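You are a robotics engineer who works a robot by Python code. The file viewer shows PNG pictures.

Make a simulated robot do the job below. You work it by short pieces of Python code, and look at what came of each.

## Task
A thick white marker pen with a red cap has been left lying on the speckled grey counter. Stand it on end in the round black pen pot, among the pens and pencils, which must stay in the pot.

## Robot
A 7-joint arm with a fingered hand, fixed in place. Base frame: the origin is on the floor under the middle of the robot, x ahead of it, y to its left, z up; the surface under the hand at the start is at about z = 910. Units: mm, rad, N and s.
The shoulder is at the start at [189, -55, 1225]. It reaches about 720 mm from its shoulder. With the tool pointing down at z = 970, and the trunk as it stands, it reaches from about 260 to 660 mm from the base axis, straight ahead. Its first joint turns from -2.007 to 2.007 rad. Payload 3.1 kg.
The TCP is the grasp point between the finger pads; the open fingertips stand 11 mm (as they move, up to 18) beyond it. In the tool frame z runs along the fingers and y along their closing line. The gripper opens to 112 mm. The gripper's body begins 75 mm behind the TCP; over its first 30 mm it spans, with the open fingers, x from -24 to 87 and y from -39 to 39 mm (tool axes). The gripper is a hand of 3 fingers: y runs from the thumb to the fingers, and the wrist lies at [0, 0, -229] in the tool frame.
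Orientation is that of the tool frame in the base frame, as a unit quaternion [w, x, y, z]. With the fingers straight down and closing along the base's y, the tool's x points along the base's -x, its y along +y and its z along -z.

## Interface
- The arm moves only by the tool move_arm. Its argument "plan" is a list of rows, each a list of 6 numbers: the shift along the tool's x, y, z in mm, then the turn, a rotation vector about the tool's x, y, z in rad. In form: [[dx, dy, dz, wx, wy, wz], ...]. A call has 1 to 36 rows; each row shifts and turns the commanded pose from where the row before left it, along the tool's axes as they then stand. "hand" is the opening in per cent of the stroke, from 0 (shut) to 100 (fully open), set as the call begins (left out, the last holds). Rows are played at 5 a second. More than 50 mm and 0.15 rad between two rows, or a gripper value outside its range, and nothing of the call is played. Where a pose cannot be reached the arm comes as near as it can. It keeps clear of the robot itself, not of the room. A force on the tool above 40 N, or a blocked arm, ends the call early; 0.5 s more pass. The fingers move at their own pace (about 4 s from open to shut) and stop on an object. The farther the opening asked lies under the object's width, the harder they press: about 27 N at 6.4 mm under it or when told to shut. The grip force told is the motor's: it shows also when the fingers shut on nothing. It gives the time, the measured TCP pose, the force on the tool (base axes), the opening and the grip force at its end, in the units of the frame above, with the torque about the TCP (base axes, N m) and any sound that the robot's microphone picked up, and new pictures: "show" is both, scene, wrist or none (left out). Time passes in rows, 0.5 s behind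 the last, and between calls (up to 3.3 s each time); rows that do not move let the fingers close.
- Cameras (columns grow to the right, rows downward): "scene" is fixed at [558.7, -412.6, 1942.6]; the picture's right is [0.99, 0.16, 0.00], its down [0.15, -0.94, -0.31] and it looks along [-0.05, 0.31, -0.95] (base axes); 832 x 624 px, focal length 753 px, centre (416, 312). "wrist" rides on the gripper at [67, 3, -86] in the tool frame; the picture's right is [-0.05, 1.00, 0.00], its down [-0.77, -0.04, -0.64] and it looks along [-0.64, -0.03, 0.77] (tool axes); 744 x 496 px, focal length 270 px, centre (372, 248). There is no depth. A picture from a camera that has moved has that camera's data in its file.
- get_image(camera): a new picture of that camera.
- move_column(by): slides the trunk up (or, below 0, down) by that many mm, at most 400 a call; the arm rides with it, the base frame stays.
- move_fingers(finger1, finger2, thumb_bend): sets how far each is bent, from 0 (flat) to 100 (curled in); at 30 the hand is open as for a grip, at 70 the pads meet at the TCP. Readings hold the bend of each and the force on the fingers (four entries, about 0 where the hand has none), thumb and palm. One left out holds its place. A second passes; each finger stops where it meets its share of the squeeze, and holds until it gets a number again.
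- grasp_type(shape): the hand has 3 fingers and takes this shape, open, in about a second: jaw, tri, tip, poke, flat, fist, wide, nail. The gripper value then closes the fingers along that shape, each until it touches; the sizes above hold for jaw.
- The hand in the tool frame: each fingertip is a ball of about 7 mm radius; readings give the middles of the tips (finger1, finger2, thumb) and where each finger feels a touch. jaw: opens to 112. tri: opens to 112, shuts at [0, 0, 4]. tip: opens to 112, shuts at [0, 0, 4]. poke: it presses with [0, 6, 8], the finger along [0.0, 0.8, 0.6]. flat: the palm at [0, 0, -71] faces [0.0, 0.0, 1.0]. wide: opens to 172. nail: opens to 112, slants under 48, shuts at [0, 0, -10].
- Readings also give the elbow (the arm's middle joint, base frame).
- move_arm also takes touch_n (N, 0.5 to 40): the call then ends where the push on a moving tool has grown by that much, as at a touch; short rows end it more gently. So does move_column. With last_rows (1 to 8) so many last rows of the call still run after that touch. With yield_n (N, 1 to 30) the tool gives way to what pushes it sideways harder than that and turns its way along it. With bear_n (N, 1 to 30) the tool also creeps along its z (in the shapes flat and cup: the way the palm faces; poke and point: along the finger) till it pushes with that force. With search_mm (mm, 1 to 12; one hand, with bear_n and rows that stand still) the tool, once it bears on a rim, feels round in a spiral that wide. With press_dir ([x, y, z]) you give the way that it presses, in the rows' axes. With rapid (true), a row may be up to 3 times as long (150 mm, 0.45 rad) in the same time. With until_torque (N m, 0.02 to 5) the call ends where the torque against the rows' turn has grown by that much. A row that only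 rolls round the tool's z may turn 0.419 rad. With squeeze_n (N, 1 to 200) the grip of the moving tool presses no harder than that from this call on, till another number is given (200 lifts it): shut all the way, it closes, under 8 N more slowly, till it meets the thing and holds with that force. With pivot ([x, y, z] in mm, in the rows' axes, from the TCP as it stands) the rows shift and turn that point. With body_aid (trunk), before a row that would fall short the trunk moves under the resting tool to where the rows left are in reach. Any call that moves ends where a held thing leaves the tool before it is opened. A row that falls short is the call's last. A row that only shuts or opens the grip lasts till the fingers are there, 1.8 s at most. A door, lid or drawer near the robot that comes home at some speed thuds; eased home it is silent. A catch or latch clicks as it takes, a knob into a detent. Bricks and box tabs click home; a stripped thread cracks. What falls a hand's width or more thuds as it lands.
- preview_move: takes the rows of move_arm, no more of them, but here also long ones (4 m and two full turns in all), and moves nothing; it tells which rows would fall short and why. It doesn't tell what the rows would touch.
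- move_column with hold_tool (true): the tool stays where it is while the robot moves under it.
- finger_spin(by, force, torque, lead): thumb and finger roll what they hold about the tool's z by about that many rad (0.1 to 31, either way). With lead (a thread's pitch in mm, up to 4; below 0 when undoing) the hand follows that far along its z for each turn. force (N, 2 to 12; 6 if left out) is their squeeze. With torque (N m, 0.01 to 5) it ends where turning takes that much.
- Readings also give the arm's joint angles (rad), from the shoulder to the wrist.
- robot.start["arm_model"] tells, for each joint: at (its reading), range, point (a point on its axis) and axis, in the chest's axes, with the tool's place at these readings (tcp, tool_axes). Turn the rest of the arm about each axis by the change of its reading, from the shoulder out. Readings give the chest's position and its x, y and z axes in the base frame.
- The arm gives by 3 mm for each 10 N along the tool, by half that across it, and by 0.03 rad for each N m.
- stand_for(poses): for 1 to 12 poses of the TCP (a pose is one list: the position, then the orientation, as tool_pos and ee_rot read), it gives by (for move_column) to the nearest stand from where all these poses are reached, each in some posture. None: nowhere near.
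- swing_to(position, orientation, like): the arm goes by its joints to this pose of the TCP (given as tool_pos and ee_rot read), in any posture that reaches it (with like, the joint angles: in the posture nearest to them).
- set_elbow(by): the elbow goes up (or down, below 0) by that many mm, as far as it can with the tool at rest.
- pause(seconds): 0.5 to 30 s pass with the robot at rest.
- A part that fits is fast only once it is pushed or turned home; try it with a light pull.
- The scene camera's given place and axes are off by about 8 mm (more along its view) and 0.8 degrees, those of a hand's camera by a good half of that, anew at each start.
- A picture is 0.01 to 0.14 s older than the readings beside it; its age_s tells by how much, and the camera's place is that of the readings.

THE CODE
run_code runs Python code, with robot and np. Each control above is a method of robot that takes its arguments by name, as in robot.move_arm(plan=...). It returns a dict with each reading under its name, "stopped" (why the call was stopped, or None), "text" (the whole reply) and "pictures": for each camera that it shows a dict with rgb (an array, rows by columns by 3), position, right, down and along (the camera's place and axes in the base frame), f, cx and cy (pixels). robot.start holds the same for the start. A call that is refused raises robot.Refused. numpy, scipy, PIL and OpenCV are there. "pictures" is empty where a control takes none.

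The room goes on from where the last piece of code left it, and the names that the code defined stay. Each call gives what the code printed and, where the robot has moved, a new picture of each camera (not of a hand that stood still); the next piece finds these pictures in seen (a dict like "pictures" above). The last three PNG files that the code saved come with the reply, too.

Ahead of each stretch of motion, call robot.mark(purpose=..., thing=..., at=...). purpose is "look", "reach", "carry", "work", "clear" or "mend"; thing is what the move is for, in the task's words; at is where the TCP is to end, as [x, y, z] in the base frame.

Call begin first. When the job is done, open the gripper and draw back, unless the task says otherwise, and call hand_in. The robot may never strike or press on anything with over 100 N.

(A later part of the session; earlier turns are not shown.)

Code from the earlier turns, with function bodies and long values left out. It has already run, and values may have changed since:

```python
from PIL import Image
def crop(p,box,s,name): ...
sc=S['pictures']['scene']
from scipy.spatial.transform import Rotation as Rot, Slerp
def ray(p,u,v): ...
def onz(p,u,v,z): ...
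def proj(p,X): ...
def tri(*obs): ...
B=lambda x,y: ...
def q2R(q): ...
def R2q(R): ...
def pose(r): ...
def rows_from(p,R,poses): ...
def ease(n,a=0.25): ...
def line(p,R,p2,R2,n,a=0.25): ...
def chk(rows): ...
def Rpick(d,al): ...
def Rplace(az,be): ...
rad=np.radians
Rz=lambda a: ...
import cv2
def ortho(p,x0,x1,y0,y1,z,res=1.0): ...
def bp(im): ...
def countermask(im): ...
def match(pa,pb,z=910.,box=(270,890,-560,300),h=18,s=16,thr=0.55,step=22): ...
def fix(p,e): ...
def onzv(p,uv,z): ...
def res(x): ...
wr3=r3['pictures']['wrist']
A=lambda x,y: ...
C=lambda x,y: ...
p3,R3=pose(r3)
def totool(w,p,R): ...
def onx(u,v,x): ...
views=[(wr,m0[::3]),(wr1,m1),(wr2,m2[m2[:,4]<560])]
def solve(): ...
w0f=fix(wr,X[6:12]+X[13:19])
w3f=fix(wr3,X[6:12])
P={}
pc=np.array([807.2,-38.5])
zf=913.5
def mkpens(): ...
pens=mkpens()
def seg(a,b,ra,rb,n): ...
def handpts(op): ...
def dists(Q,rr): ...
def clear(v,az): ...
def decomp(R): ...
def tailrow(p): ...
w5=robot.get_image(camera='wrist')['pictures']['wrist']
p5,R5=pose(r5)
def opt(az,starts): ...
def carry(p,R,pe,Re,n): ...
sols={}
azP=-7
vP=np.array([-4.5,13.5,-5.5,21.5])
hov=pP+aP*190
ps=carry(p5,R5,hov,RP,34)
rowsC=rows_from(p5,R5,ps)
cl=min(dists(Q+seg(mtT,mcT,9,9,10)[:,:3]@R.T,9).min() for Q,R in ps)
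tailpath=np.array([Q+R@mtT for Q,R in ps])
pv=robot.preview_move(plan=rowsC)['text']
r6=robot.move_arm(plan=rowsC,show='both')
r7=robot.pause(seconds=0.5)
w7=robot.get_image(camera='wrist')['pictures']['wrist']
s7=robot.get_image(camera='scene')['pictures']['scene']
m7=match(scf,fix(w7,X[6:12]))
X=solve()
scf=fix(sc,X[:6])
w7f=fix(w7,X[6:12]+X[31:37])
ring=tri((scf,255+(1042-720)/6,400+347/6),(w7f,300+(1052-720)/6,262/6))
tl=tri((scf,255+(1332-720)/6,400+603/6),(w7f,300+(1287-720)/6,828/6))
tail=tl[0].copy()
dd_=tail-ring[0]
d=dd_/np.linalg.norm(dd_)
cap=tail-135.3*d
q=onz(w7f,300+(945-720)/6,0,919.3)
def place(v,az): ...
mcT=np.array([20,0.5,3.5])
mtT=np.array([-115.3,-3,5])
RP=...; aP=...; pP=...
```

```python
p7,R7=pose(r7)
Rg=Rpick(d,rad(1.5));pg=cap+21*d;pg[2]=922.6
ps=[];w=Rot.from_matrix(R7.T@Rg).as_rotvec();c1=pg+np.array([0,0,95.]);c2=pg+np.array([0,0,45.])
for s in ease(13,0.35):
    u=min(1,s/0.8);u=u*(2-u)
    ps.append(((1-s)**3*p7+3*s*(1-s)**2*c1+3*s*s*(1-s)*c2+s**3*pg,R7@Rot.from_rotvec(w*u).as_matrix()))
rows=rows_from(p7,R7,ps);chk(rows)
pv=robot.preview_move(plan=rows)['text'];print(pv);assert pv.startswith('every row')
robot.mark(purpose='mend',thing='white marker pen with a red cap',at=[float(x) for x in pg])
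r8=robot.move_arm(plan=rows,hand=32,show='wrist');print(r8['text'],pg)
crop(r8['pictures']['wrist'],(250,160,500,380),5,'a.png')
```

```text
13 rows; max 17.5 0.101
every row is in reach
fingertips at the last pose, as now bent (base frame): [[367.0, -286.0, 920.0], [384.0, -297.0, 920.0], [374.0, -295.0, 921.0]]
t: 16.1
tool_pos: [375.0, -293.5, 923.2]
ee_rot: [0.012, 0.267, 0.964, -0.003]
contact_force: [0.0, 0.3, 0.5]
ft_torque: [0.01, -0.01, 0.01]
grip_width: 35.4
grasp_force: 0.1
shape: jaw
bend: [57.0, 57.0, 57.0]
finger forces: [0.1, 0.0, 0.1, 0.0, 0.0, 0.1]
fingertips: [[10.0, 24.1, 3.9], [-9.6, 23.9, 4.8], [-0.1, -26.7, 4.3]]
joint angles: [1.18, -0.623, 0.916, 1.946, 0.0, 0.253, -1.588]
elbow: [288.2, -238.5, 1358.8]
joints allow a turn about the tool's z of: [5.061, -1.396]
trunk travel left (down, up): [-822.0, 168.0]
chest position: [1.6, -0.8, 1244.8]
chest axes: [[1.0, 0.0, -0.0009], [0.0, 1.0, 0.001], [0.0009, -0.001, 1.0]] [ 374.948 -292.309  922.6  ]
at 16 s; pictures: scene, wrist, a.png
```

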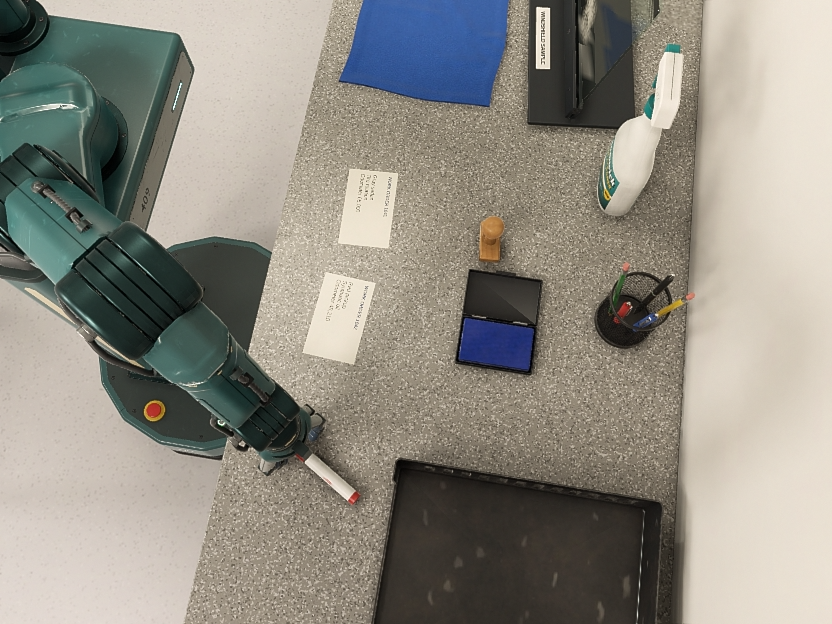

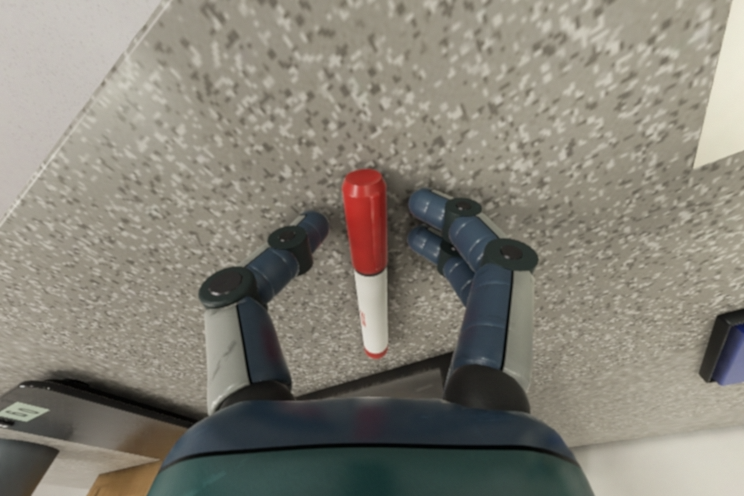

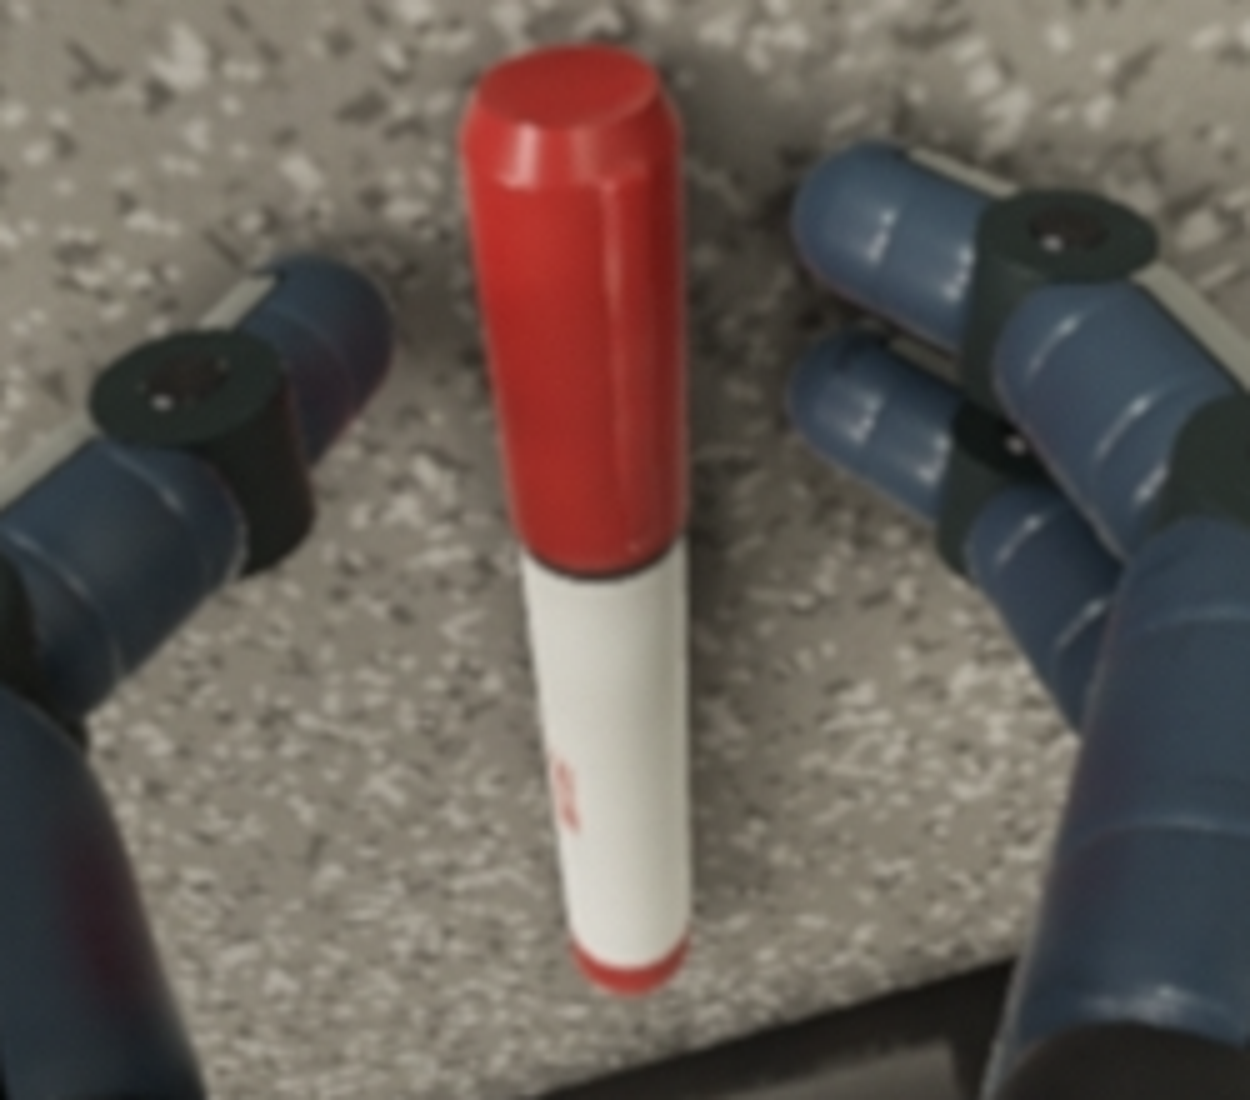

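```python
r9=robot.move_arm(plan=[[0]*6],hand=0,squeeze_n=9,show='wrist')
print(r9['text'])
crop(r9['pictures']['wrist'],(250,160,500,380),5,'a.png')
```

```text
t: 17.9
tool_pos: [374.7, -293.5, 922.8]
ee_rot: [0.012, 0.267, 0.964, -0.003]
contact_force: [-0.5, 0.0, -0.4]
mean force: [0.04, 0.11, 0.13]
ft_torque: [-0.01, -0.04, 0.03]
grip_width: 13.7
grasp_force: 8.8
shape: jaw
bend: [64.0, 65.0, 66.0]
finger forces: [3.9, 5.1, 0.0, 0.0, 9.0, 0.0]
fingertips: [[10.1, 15.0, 3.7], [-10.0, 13.4, 4.9], [-0.2, -13.8, 3.4]]
touch: [[9.7, 9.9, 3.8], [-9.8, 9.7, 4.8], [0.0, -8.5, 3.0]]
joint angles: [1.18, -0.623, 0.918, 1.946, -0.002, 0.251, -1.588]
elbow: [288.2, -238.5, 1358.8]
joints allow a turn about the tool's z of: [5.061, -1.396]
trunk travel left (down, up): [-822.0, 168.0]
chest position: [1.6, -0.8, 1244.8]
chest axes: [[1.0, 0.0, -0.0009], [0.0, 1.0, 0.001], [0.0009, -0.001, 1.0]]
at 18 s; pictures: scene, wrist, a.png
```

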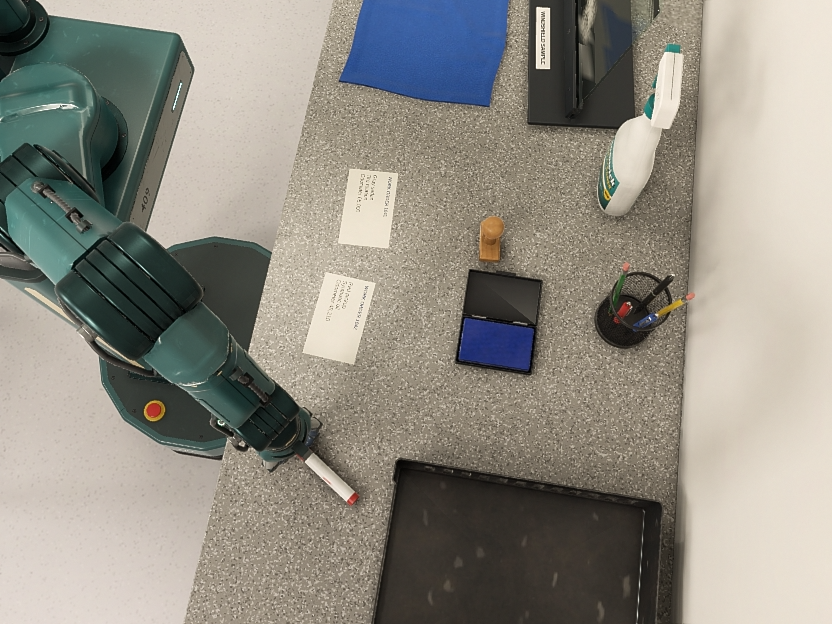

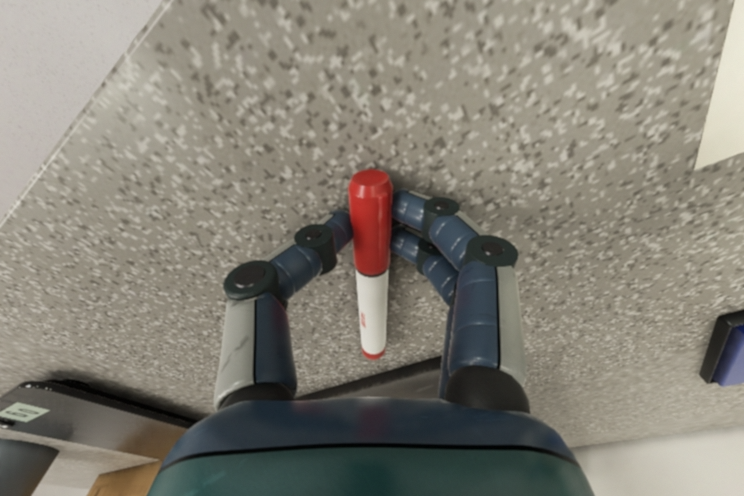

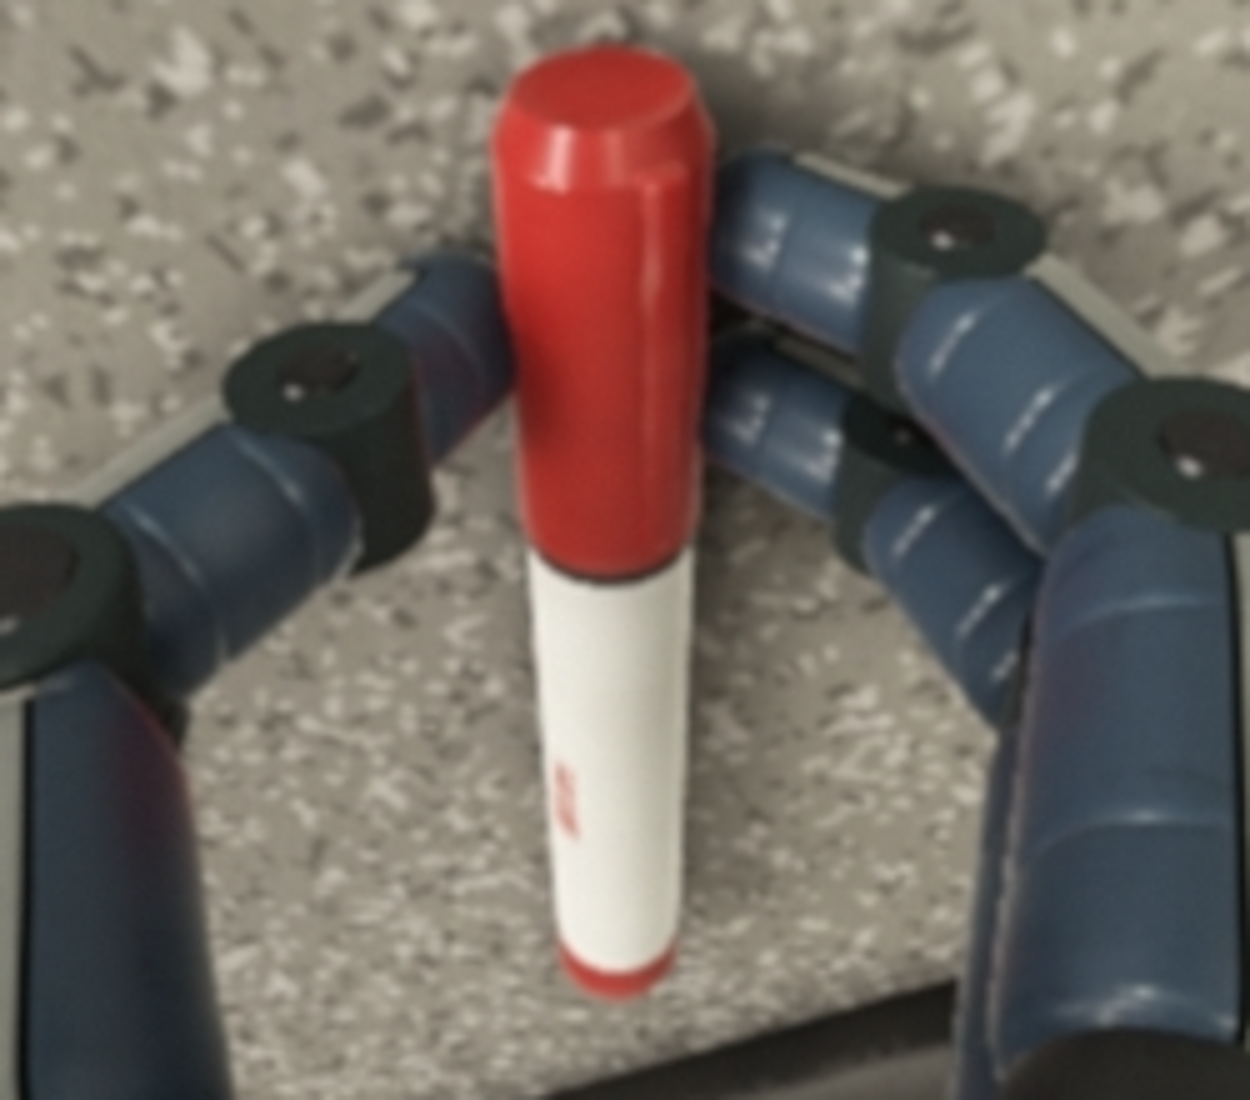

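```python
p9,R9=pose(r9);wr9=r9['pictures']['wrist']
robot.mark(purpose='carry',thing='white marker pen with a red cap',at=[796.,-17.,1029.])
rows=rows_from(p9,R9,line(p9,R9,p9+np.array([0,0,45.]),R9,6,0.45));chk(rows)
r10=robot.move_arm(plan=rows,show='wrist');wr10=r10['pictures']['wrist']
print(r10['text'])
crop(wr10,(250,160,500,380),5,'a.png')
crop(robot.get_image(camera='scene')['pictures']['scene'],(255,400,375,520),7,'b.png')
```

```text
6 rows; max 12.5 0.0
t: 19.3
tool_pos: [372.7, -292.2, 968.0]
ee_rot: [0.012, 0.267, 0.964, -0.003]
contact_force: [0.3, 0.3, -0.4]
ft_torque: [0.03, 0.01, 0.0]
grip_width: 13.6
grasp_force: 8.5
shape: jaw
bend: [65.0, 65.0, 66.0]
finger forces: [4.1, 4.9, 0.1, 0.0, 9.2, 0.0]
fingertips: [[10.1, 15.0, 3.7], [-10.0, 13.4, 4.9], [-0.2, -13.8, 3.4]]
touch: [[10.1, 9.3, 4.2], [-10.3, 9.2, 5.0], [-0.5, -7.8, 2.4]]
joint angles: [1.182, -0.625, 0.747, 2.009, -0.002, 0.361, -1.587]
elbow: [269.2, -227.3, 1395.6]
joints allow a turn about the tool's z of: [4.887, -1.396]
trunk travel left (down, up): [-822.0, 168.0]
chest position: [1.5, -0.7, 1244.8]
chest axes: [[1.0, 0.0, -0.0008], [0.0, 1.0, 0.001], [0.0008, -0.001, 1.0]]
at 19 s; pictures: scene, wrist, a.png, b.png
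```

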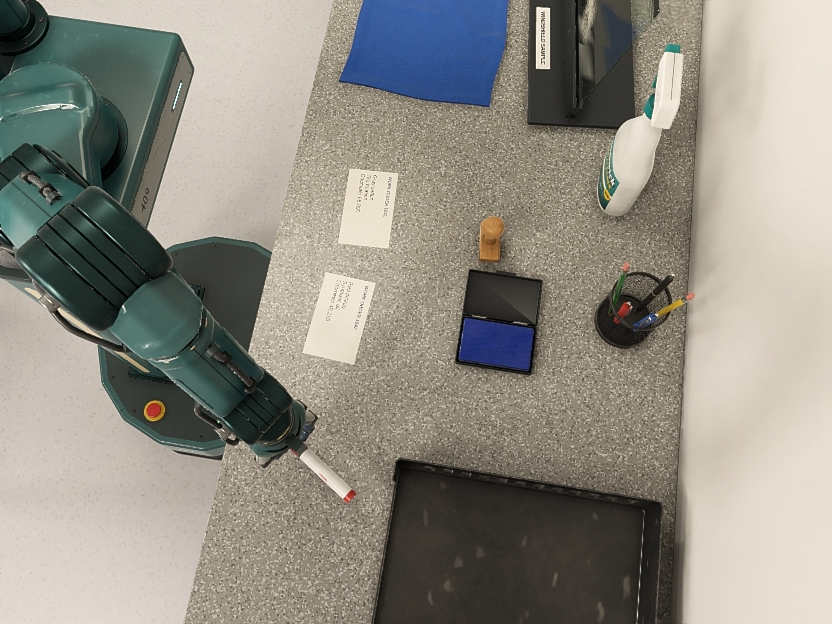

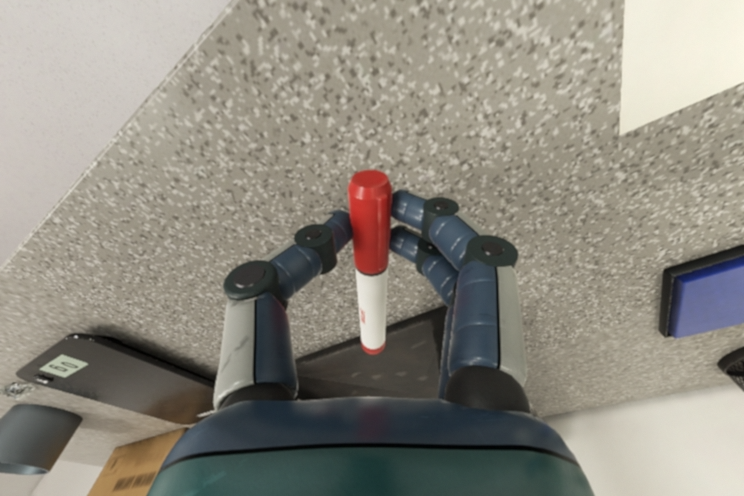

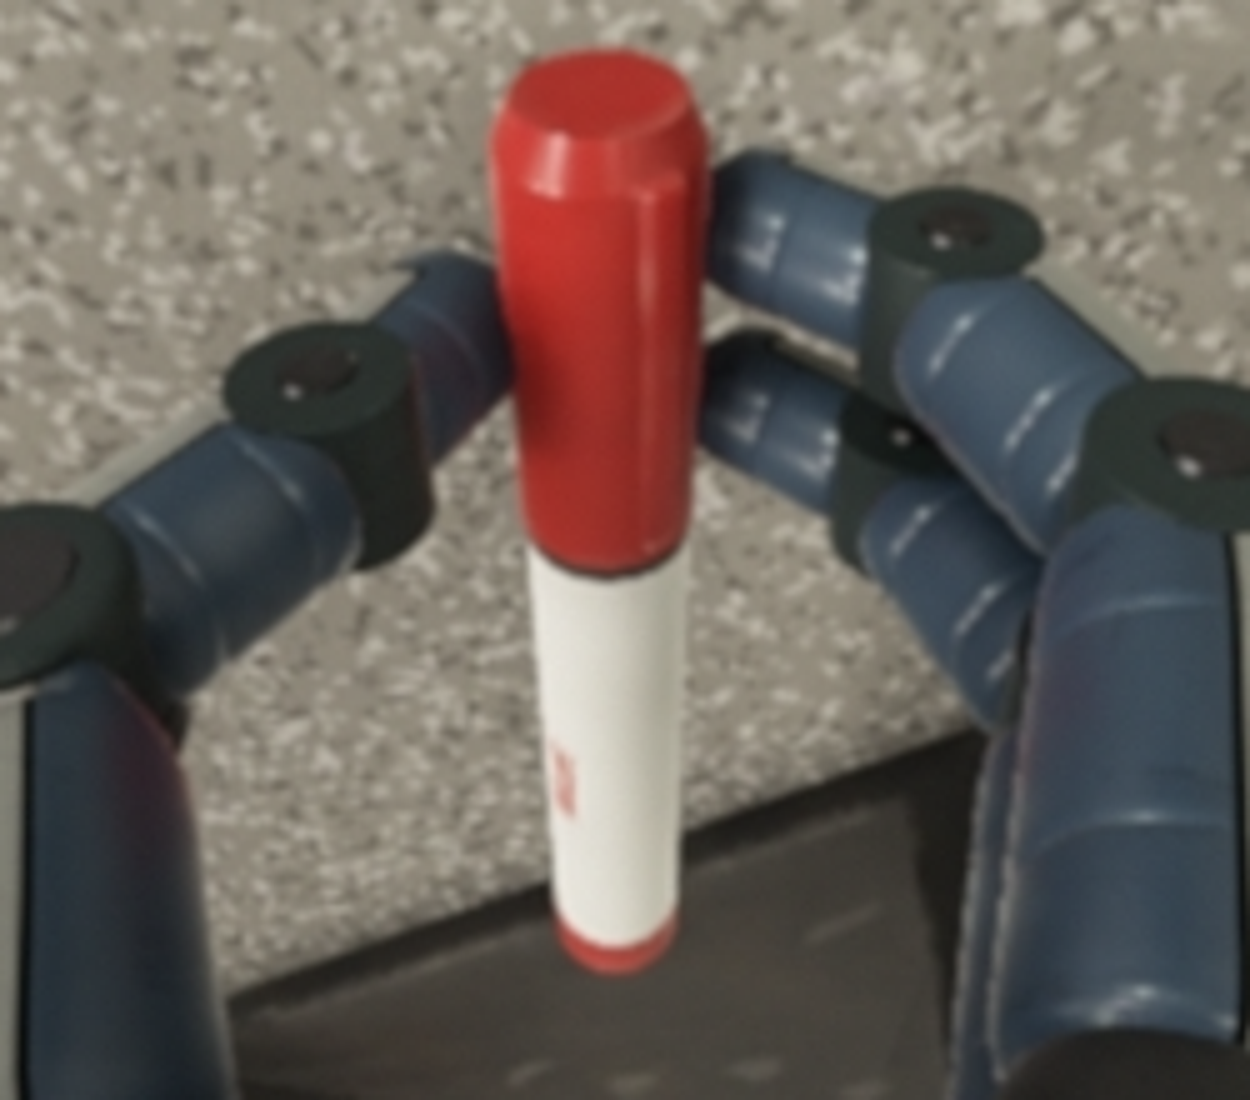

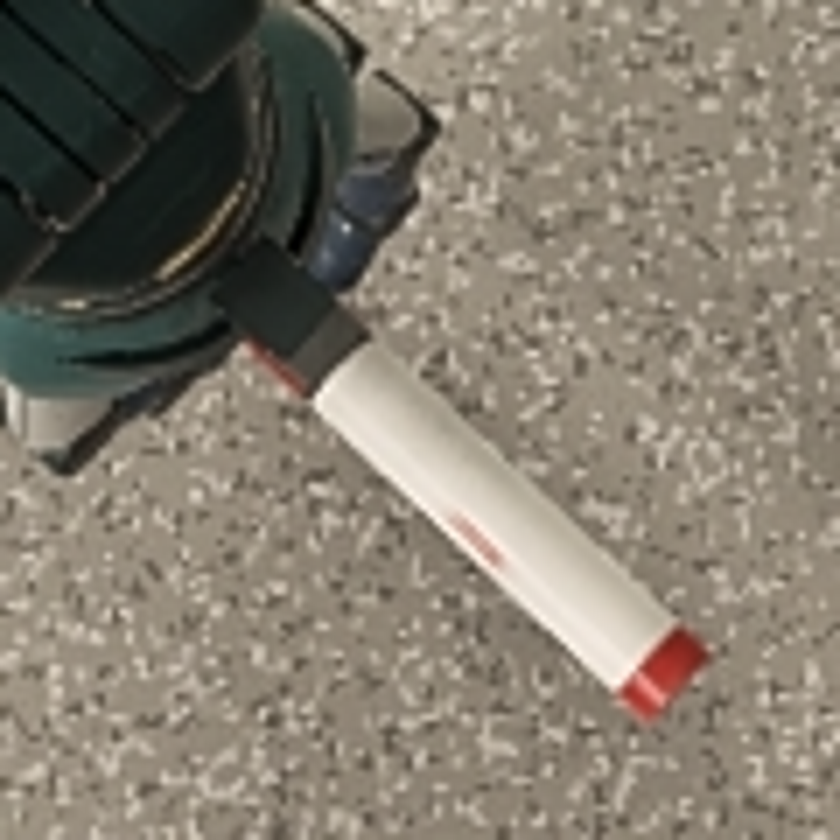

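```python
def tailedge(p):
    a=p['rgb'][320:362,369:377].astype(float).mean(1);red=(a[:,0]-a[:,1])/a[:,0];k=np.where(red>0.3)[0][0]
    return round(320+k-1+(0.3-red[k-1])/(red[k]-red[k-1]),2)
r11=robot.pause(seconds=0.5);w11=robot.get_image(camera='wrist')['pictures']['wrist']
print(tailedge(wr9),tailedge(wr10),tailedge(seen['wrist']),tailedge(w11),r11['t'])
p11,R11=pose(r11);w11f=fix(w11,X[6:12]);w9f=fix(wr9,X[6:12])
print([R9.T@(onz(w9f,250+u/5,160+v/5,919.2)-p9) for u,v in[(605,88),(617,945)]])
mt=tri((w11f,250+614/5,160+920/5),(scf,255+682/7,400+690/7));print(mt)
mtT=R11.T@(mt[0]-p11)
wt=totool(w11f,p11,R11);mcT=onz(wt,250+603/5,160+94/5,2.6);print(mcT,mtT,np.linalg.norm(mcT-mtT))
```

```text
353.88 348.83 348.84 348.83 19.8
[array([22.46 ,  3.112,  3.048]), array([-111.14 ,   -0.923,    6.349])]
(array([ 470.407, -351.871,  958.856]), [0.4, 0.4])
[21.725  3.13   2.6  ] [-114.002   -0.924   11.865] 136.103341027735
at 20 s; pictures: scene, wrist
```

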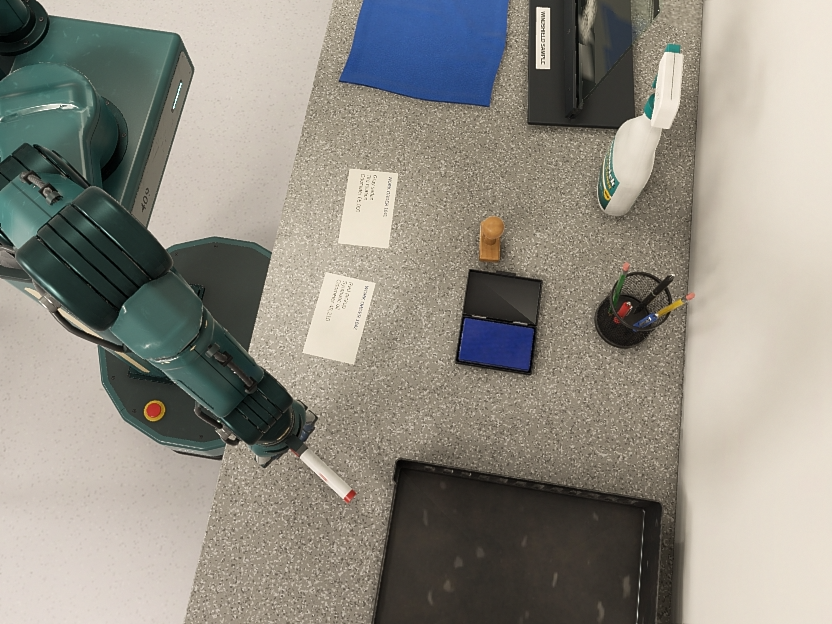

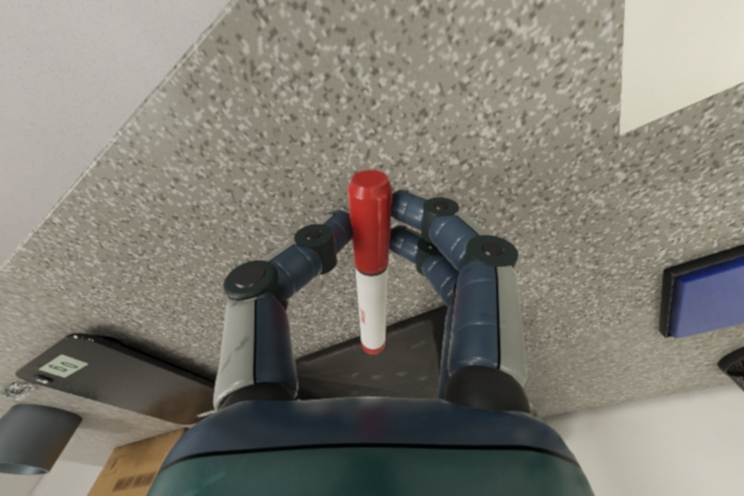

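```python
mcT=np.array([21.7,2.6,2.6]);mtT=np.array([-113.3,-1.2,11.3]);stamp=np.array([597.4,50,971])
def stampclear(p,R):
    v=R.T@(stamp-p);return np.hypot(v[0],v[1])-16
for az,v in [(-8,[-6,16,-6,21]),(-5,[-7,18,-6.5,23]),(-2,[-7,19,-7,24.5]),(0,[-8,20,-7,25]),(0,[-10,22,-6,25]),(3,[-8,20,-8,26.5])]:
    v=np.array(v,float);c=clear(v,rad(az));pP,RP,aP=place(v,rad(az));print(az,v,[x.round(0) for x in c],(pP-229*RP[:,2]).round(0),stampclear(pP,RP).round())
azP=-4;vP=np.array([-7.5,19,-6.5,23.5]);pP,RP,aP=place(vP,rad(azP));hov=pP+aP*190
def curve(p,R,pe,Re):
    e0,e1=decomp(R),decomp(Re)
    # near straight down the heading is ill-defined: take it from the marker's direction
    az=np.arctan2(-R[1,0],-R[0,0]);e0=np.array([az,e0[1],-np.pi]);err=Rot.from_matrix((Rplace(e0[0],e0[1])@Rz(e0[2])).T@R).as_rotvec()
    c1=p+np.array([15,25,130.]);c2=pe+np.array([-190,-110,70.])
    def f(s):
        Q=(1-s)**3*p+3*s*(1-s)**2*c1+3*s*s*(1-s)*c2+s**3*pe;e=e0+(e1-e0)*s
        return Q,Rplace(e[0],e[1])@Rz(e[2])@Rot.from_rotvec(err*(1-s)).as_matrix()
    return f
fC=curve(p11,R11,hov,RP)
ps=[fC(s) for s in np.linspace(0,1,27)[1:]]
for Q,R in ps[::2]:print(Q.round(0),(Q+R@mtT).round(0),(Q-229*R[:,2]).round(0),dists(Q+seg(mtT,mcT,9,9,10)[:,:3]@R.T,9).min().round(0))
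rows=rows_from(p11,R11,ps+line(hov,RP,pP,RP,8));chk(rows)
print(robot.preview_move(plan=rows)['text'])
```

```text
-8 [-6. 16. -6. 21.] [array([ 5., 21.,  7., 23., 17.,  9.]), array([ 2., 33., 18., 28.,  5.,  7.]), array([ 5., 32., 19., 25.,  2.,  8.])] [ 571.   17. 1041.] 61.0
-5 [-7.  18.  -6.5 23. ] [array([ 6., 23.,  8., 25., 18.,  7.]), array([ 1., 34., 19., 29.,  6.,  8.]), array([ 4., 33., 21., 26.,  3.,  8.])] [ 569.    7. 1042.] 67.0
-2 [-7.  19.  -7.  24.5] [array([ 6., 24.,  8., 26., 19.,  5.]), array([ 1., 34., 18., 29.,  5.,  8.]), array([ 4., 33., 20., 26.,  3.,  8.])] [ 568.   -4. 1041.] 72.0
0 [-8. 20. -7. 25.] [array([ 6., 25., 10., 27., 20.,  4.]), array([ 2., 35., 18., 29.,  5.,  8.]), array([ 5., 33., 20., 26.,  2.,  8.])] [ 568.  -11. 1044.] 77.0
0 [-10.  22.  -6.  25.] [array([ 7., 28., 12., 30., 22.,  4.]), array([ 2., 34., 17., 29.,  5.,  8.]), array([ 4., 33., 19., 26.,  2.,  8.])] [ 569.  -11. 1049.] 81.0
3 [-8.  20.  -8.  26.5] [array([ 6., 25., 10., 27., 20.,  3.]), array([ 2., 35., 18., 29.,  4.,  8.]), array([ 5., 33., 19., 27.,  2.,  8.])] [ 567.  -22. 1042.] 83.0
[ 376. -289.  983.] [ 466. -358.  981.] [ 359. -280. 1211.] 416.0
[ 386. -279. 1015.] [ 461. -364. 1024.] [ 347. -258. 1239.] 424.0
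[ 403. -265. 1047.] [ 458. -363. 1065.] [ 340. -235. 1265.] 411.0
[ 425. -248. 1080.] [ 458. -355. 1100.] [ 339. -210. 1288.] 380.0
[ 452. -228. 1111.] [ 464. -340. 1129.] [ 344. -185. 1308.] 346.0
[ 484. -206. 1141.] [ 476. -319. 1149.] [ 354. -159. 1323.] 309.0
[ 520. -182. 1167.] [ 495. -292. 1161.] [ 369. -134. 1333.] 272.0
[ 559. -156. 1191.] [ 522. -261. 1165.] [ 389. -109. 1337.] 238.0
[ 600. -129. 1210.] [ 559. -224. 1162.] [ 413.  -84. 1335.] 209.0
[ 643. -101. 1223.] [ 603. -183. 1154.] [ 442.  -61. 1326.] 186.0
[ 687.  -74. 1231.] [ 655. -138. 1142.] [ 475.  -39. 1310.] 148.0
[ 731.  -47. 1231.] [ 712.  -89. 1128.] [ 511.  -18. 1286.] 82.0
[ 776.  -20. 1224.] [ 771.  -39. 1112.] [ 550.    1. 1253.] 19.0
34 rows; max 31.7 0.131
every row is in reach
fingertips at the last pose, as now bent (base frame): [[801.0, -27.0, 1037.0], [801.0, -27.0, 1017.0], [801.0, 1.0, 1026.0]]
at 20 s; pictures: scene, wrist
```

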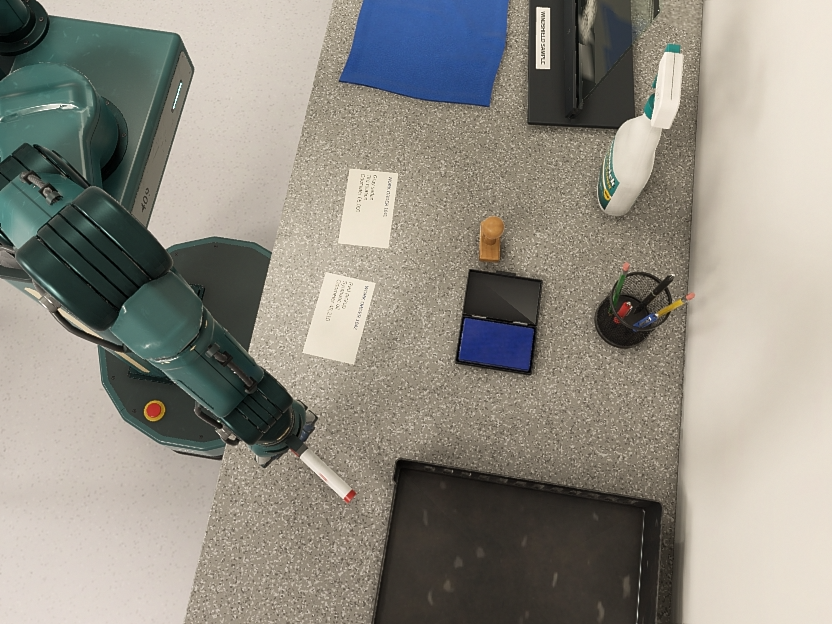

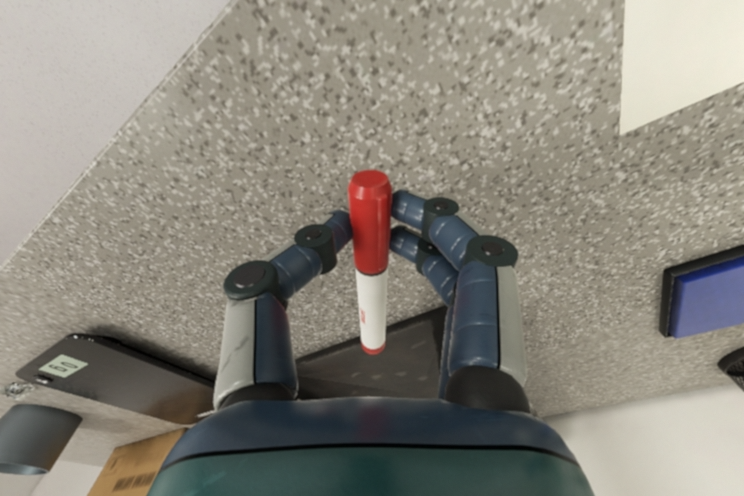

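```python
azP=-2;vP=np.array([-7.5,19.5,-7,24.3]);pP,RP,aP=place(vP,rad(azP));hov=pP+aP*190
fC=curve(p11,R11,hov,RP)
def tailpx(p):
    a=p['rgb'][285:375,345:400].astype(float);m=((a[...,0]-a[...,1])/(a[...,0]+1)>0.4)&(a[...,0]>80)
    n,l,st,ce=cv2.connectedComponentsWithStats(m.astype(np.uint8));k=1+st[1:,4].argmax();return ce[k]+[345,285]
robot.mark(purpose='carry',thing='white marker pen with a red cap',at=[float(x) for x in pP])
rows=rows_from(p11,R11,[fC(0.25*s) for s in ease(8,0.22)]);chk(rows)
r12=robot.move_arm(plan=rows,show='wrist');print(r12['text'])
t0,t1=tailpx(w11),tailpx(r12['pictures']['wrist']);print(t0,t1)
if r12['stopped'] is None and np.linalg.norm(t1-t0)<4:
    p12,R12=pose(r12)
    rows=rows_from(p12,R12,[fC(0.25+0.75*s) for s in ease(23,0.18)]);chk(rows)
    r13=robot.move_arm(plan=rows,show='both');print(r13['text'],hov,tailpx(r13['pictures']['wrist']))
    crop(r13['pictures']['wrist'],(270,220,470,420),5,'a.png')
    crop(r13['pictures']['scene'],(560,150,760,370),5,'b.png')
```

```text
8 rows; max 21.1 0.119
t: 21.9
tool_pos: [421.5, -252.4, 1072.5]
ee_rot: [0.194, 0.544, 0.815, 0.036]
contact_force: [0.3, -0.1, -0.1]
ft_torque: [0.01, -0.01, -0.02]
grip_width: 13.6
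grasp_force: 8.8
shape: jaw
bend: [65.0, 65.0, 66.0]
finger forces: [4.1, 5.1, 0.0, 0.1, 9.1, 0.0]
fingertips: [[10.1, 15.0, 3.7], [-10.0, 13.4, 4.9], [-0.2, -13.8, 3.4]]
touch: [[10.0, 9.9, 3.5], [-10.0, 9.5, 5.0], [0.1, -8.0, 2.7]]
joint angles: [1.025, -0.583, 0.237, 2.398, 0.119, 0.11, -0.949]
elbow: [213.5, -156.3, 1465.4]
joints allow a turn about the tool's z of: [5.061, -2.443]
trunk travel left (down, up): [-822.0, 168.0]
chest position: [2.6, -1.3, 1243.8]
chest axes: [[1.0, -0.0001, -0.001], [0.0001, 1.0, 0.0004], [0.001, -0.0004, 1.0]]
[371.228 350.522] [374.857 358.629]
at 22 s; pictures: scene, wrist
```

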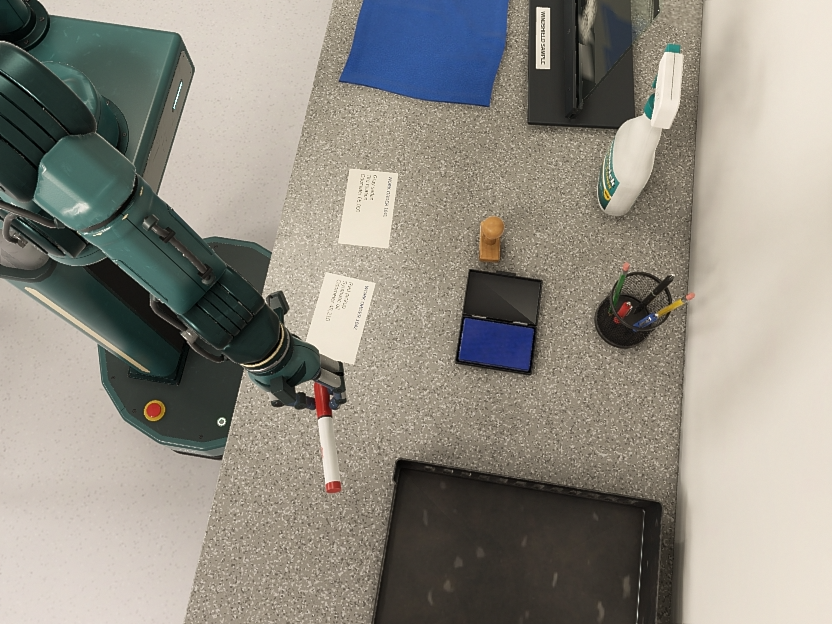

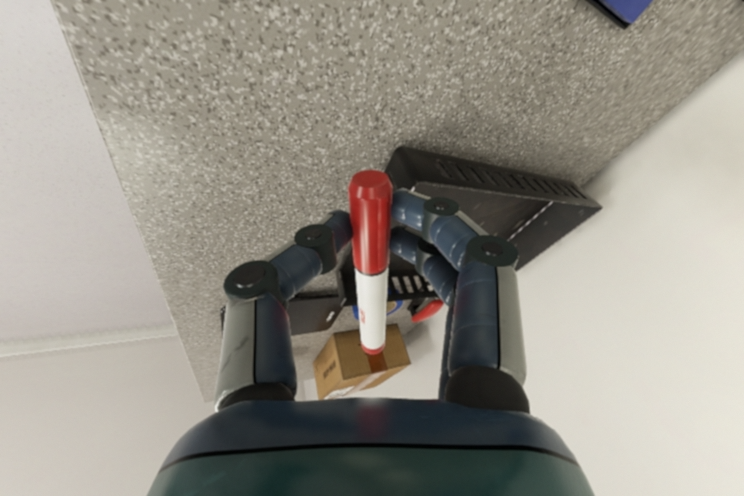

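```python
print(tailedge(r12['pictures']['wrist']));assert abs(tailedge(r12['pictures']['wrist'])-348.8)<3
p12,R12=pose(r12)
rows=rows_from(p12,R12,[fC(0.25+0.75*s) for s in ease(24,0.18)]);chk(rows)
pv=robot.preview_move(plan=rows)['text'];assert pv.startswith('every row'),pv
robot.mark(purpose='carry',thing='white marker pen with a red cap',at=[float(x) for x in pP])
r13=robot.move_arm(plan=rows,show='both');print(r13['text'],hov)
crop(r13['pictures']['wrist'],(270,260,470,460),5,'a.png')
crop(r13['pictures']['scene'],(560,150,760,370),5,'b.png')
```

```text
348.91
24 rows; max 26.1 0.128
t: 27.6
tool_pos: [796.5, -6.5, 1215.0]
ee_rot: [0.037, 0.731, 0.008, 0.681]
contact_force: [-0.1, 0.4, -0.8]
ft_torque: [0.0, 0.02, 0.0]
grip_width: 13.5
grasp_force: 9.0
shape: jaw
bend: [65.0, 66.0, 66.0]
finger forces: [3.6, 5.2, 0.1, 0.1, 8.8, 0.0]
fingertips: [[9.6, 13.7, 4.2], [-10.3, 13.4, 3.9], [-0.2, -14.7, 4.4]]
touch: [[9.3, 8.7, 3.3], [-10.3, 8.7, 3.6], [-0.2, -9.2, 3.9]]
joint angles: [0.574, -0.773, 0.918, 1.401, 0.377, -0.714, 1.232]
elbow: [380.9, -33.9, 1359.7]
joints allow a turn about the tool's z of: [3.142, -4.538]
trunk travel left (down, up): [-822.0, 168.0]
chest position: [1.9, 1.0, 1244.4]
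chest axes: [[1.0, 0.0, -0.0021], [0.0, 1.0, -0.0005], [0.0021, 0.0005, 1.0]] [ 796.904   -6.093 1217.027]
at 28 s; pictures: scene, wrist, a.png, b.png
```

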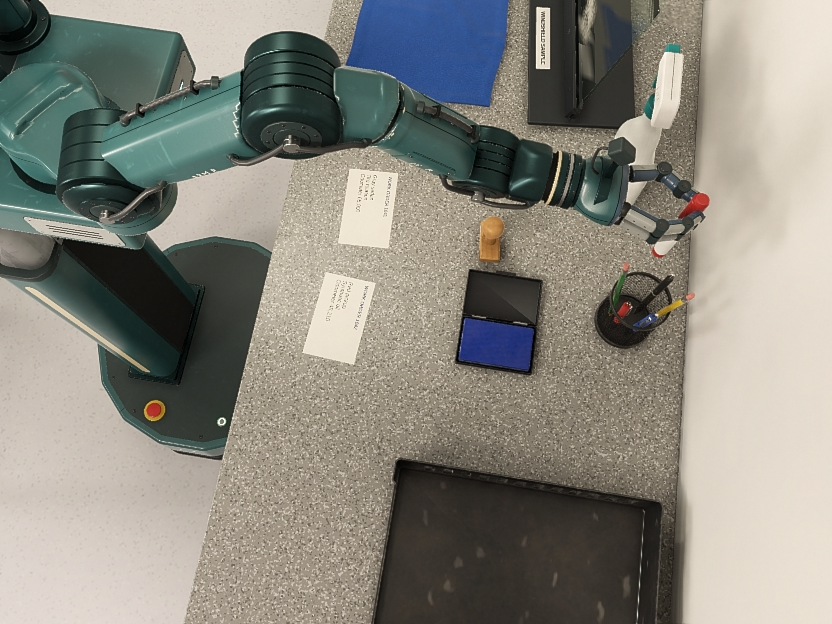

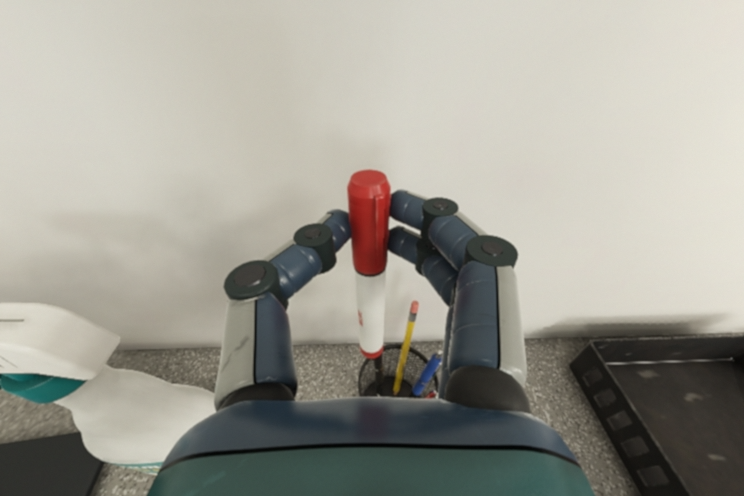

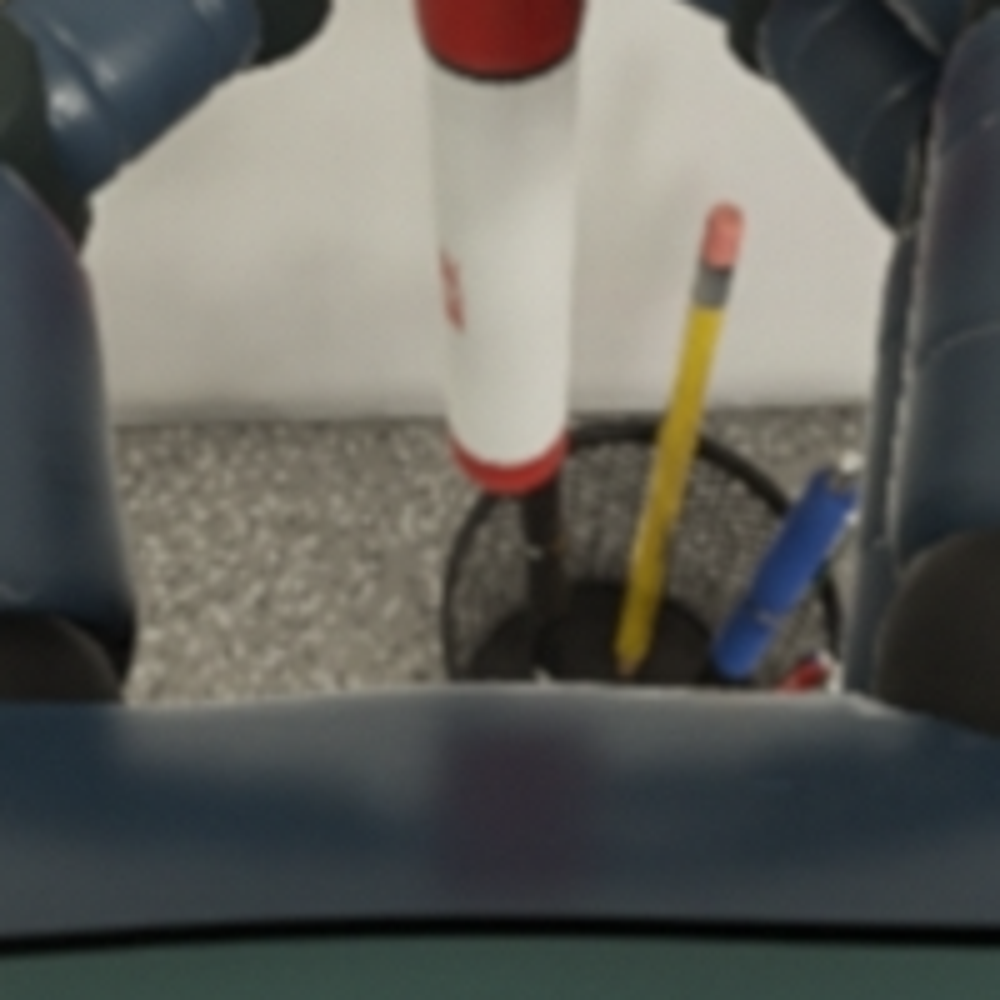

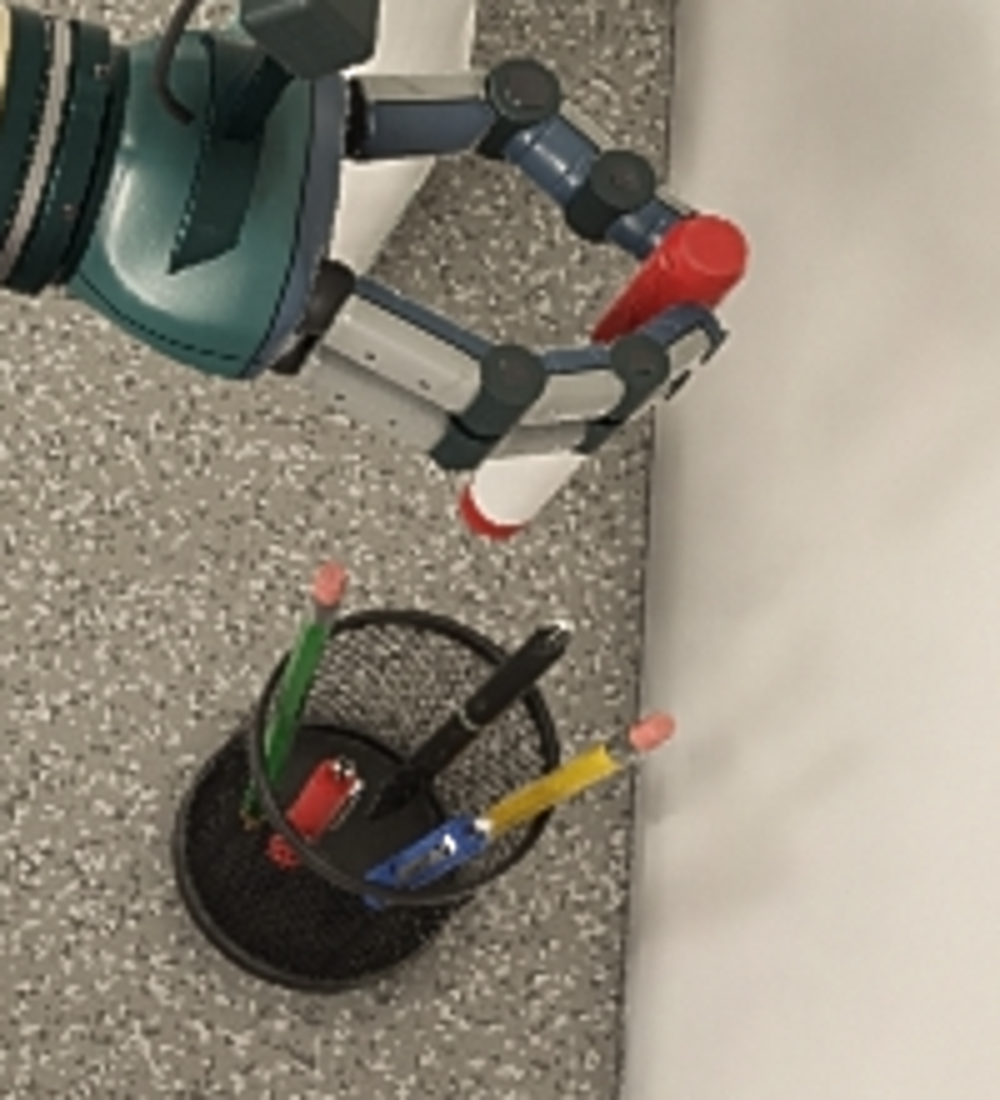

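```python
from PIL import ImageDraw
p13,R13=pose(r13);w13=r13['pictures']['wrist'];s13=r13['pictures']['scene'];w13f=fix(w13,X[6:12])
Wc=lambda x,y:(w13f,270+x/5,260+y/5);Sc=lambda x,y:(scf,560+x/5,150+y/5)
for n,a,c in [('yellow',(795,385),(724,215)),('blue',(540,525),(850,460)),('red',(342,447),(828,668))]:
    print(n,P[n],*tri(A(*a),Wc(*c)),(proj(w13f,P[n])-[270,260])*5)
mt=tri(Wc(509,443),Sc(490,510));mc=tri((w13f,369.5,177.5),Sc(717,247));print(mt,mc,R13.T@(mt[0]-p13),R13.T@(mc[0]-p13))
for n,w,s in [('f1 dip',(440,206),(640,363)),('f1 pip',(491,248),(514,378)),('th dip',(311,234),(625,180)),('th pip',(246,277),(524,92))]:
    Q,e=tri((w13f,*w),Sc(*s));print(n,R13.T@(Q-p13),e)
def overlay(cam,rgb,box,s,name,p,R):
    im=Image.fromarray(rgb).crop(box);im=im.resize((im.width*s,im.height*s),Image.BICUBIC);D=ImageDraw.Draw(im)
    T=lambda Q:[tuple(x) for x in (proj(cam,np.array(Q))-box[:2])*s]
    for a,b,r,n in pens:D.line(T([a,b]),fill='cyan')
    t=np.linspace(0,2*np.pi,60)
    for z in(1001,912):D.line(T(np.c_[pc[0]+40*np.cos(t),pc[1]+40*np.sin(t),z+0*t]),fill='yellow')
    D.line(T([p+R@mcT,p+R@mtT]),fill='lime');im.save(name)
overlay(w13f,w13['rgb'],(270,260,470,460),5,'a.png',p13,R13);overlay(scf,s13['rgb'],(560,150,760,370),5,'b.png',p13,R13)
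```

```text
yellow [ 849.556  -51.547 1082.85 ] [ 847.277  -52.787 1083.905] [2.0, 2.0] [709.435 198.248]
blue [ 816.059  -72.942 1049.963] [ 813.256  -74.673 1055.451] [1.4, 1.4] [828.694 451.   ]
red [ 780.193  -62.851 1048.93 ] [ 778.759  -64.237 1052.786] [0.3, 0.3] [813.066 664.629]
(array([ 795.645,  -11.244, 1102.931]), [1.5, 1.5]) (array([ 802.711,   -6.746, 1235.977]), [1.8, 1.8]) [-111.918   -2.524    7.122] [21.313  1.369  4.747]
f1 dip [14.235 28.266 -7.204] [1.5, 1.5]
f1 pip [ 15.164  38.554 -33.826] [1.2, 1.2]
th dip [  4.13  -22.614  -9.209] [1.3, 1.3]
th pip [  3.601 -40.388 -32.554] [0.7, 0.7]
at 28 s; pictures: a.png, b.png
```

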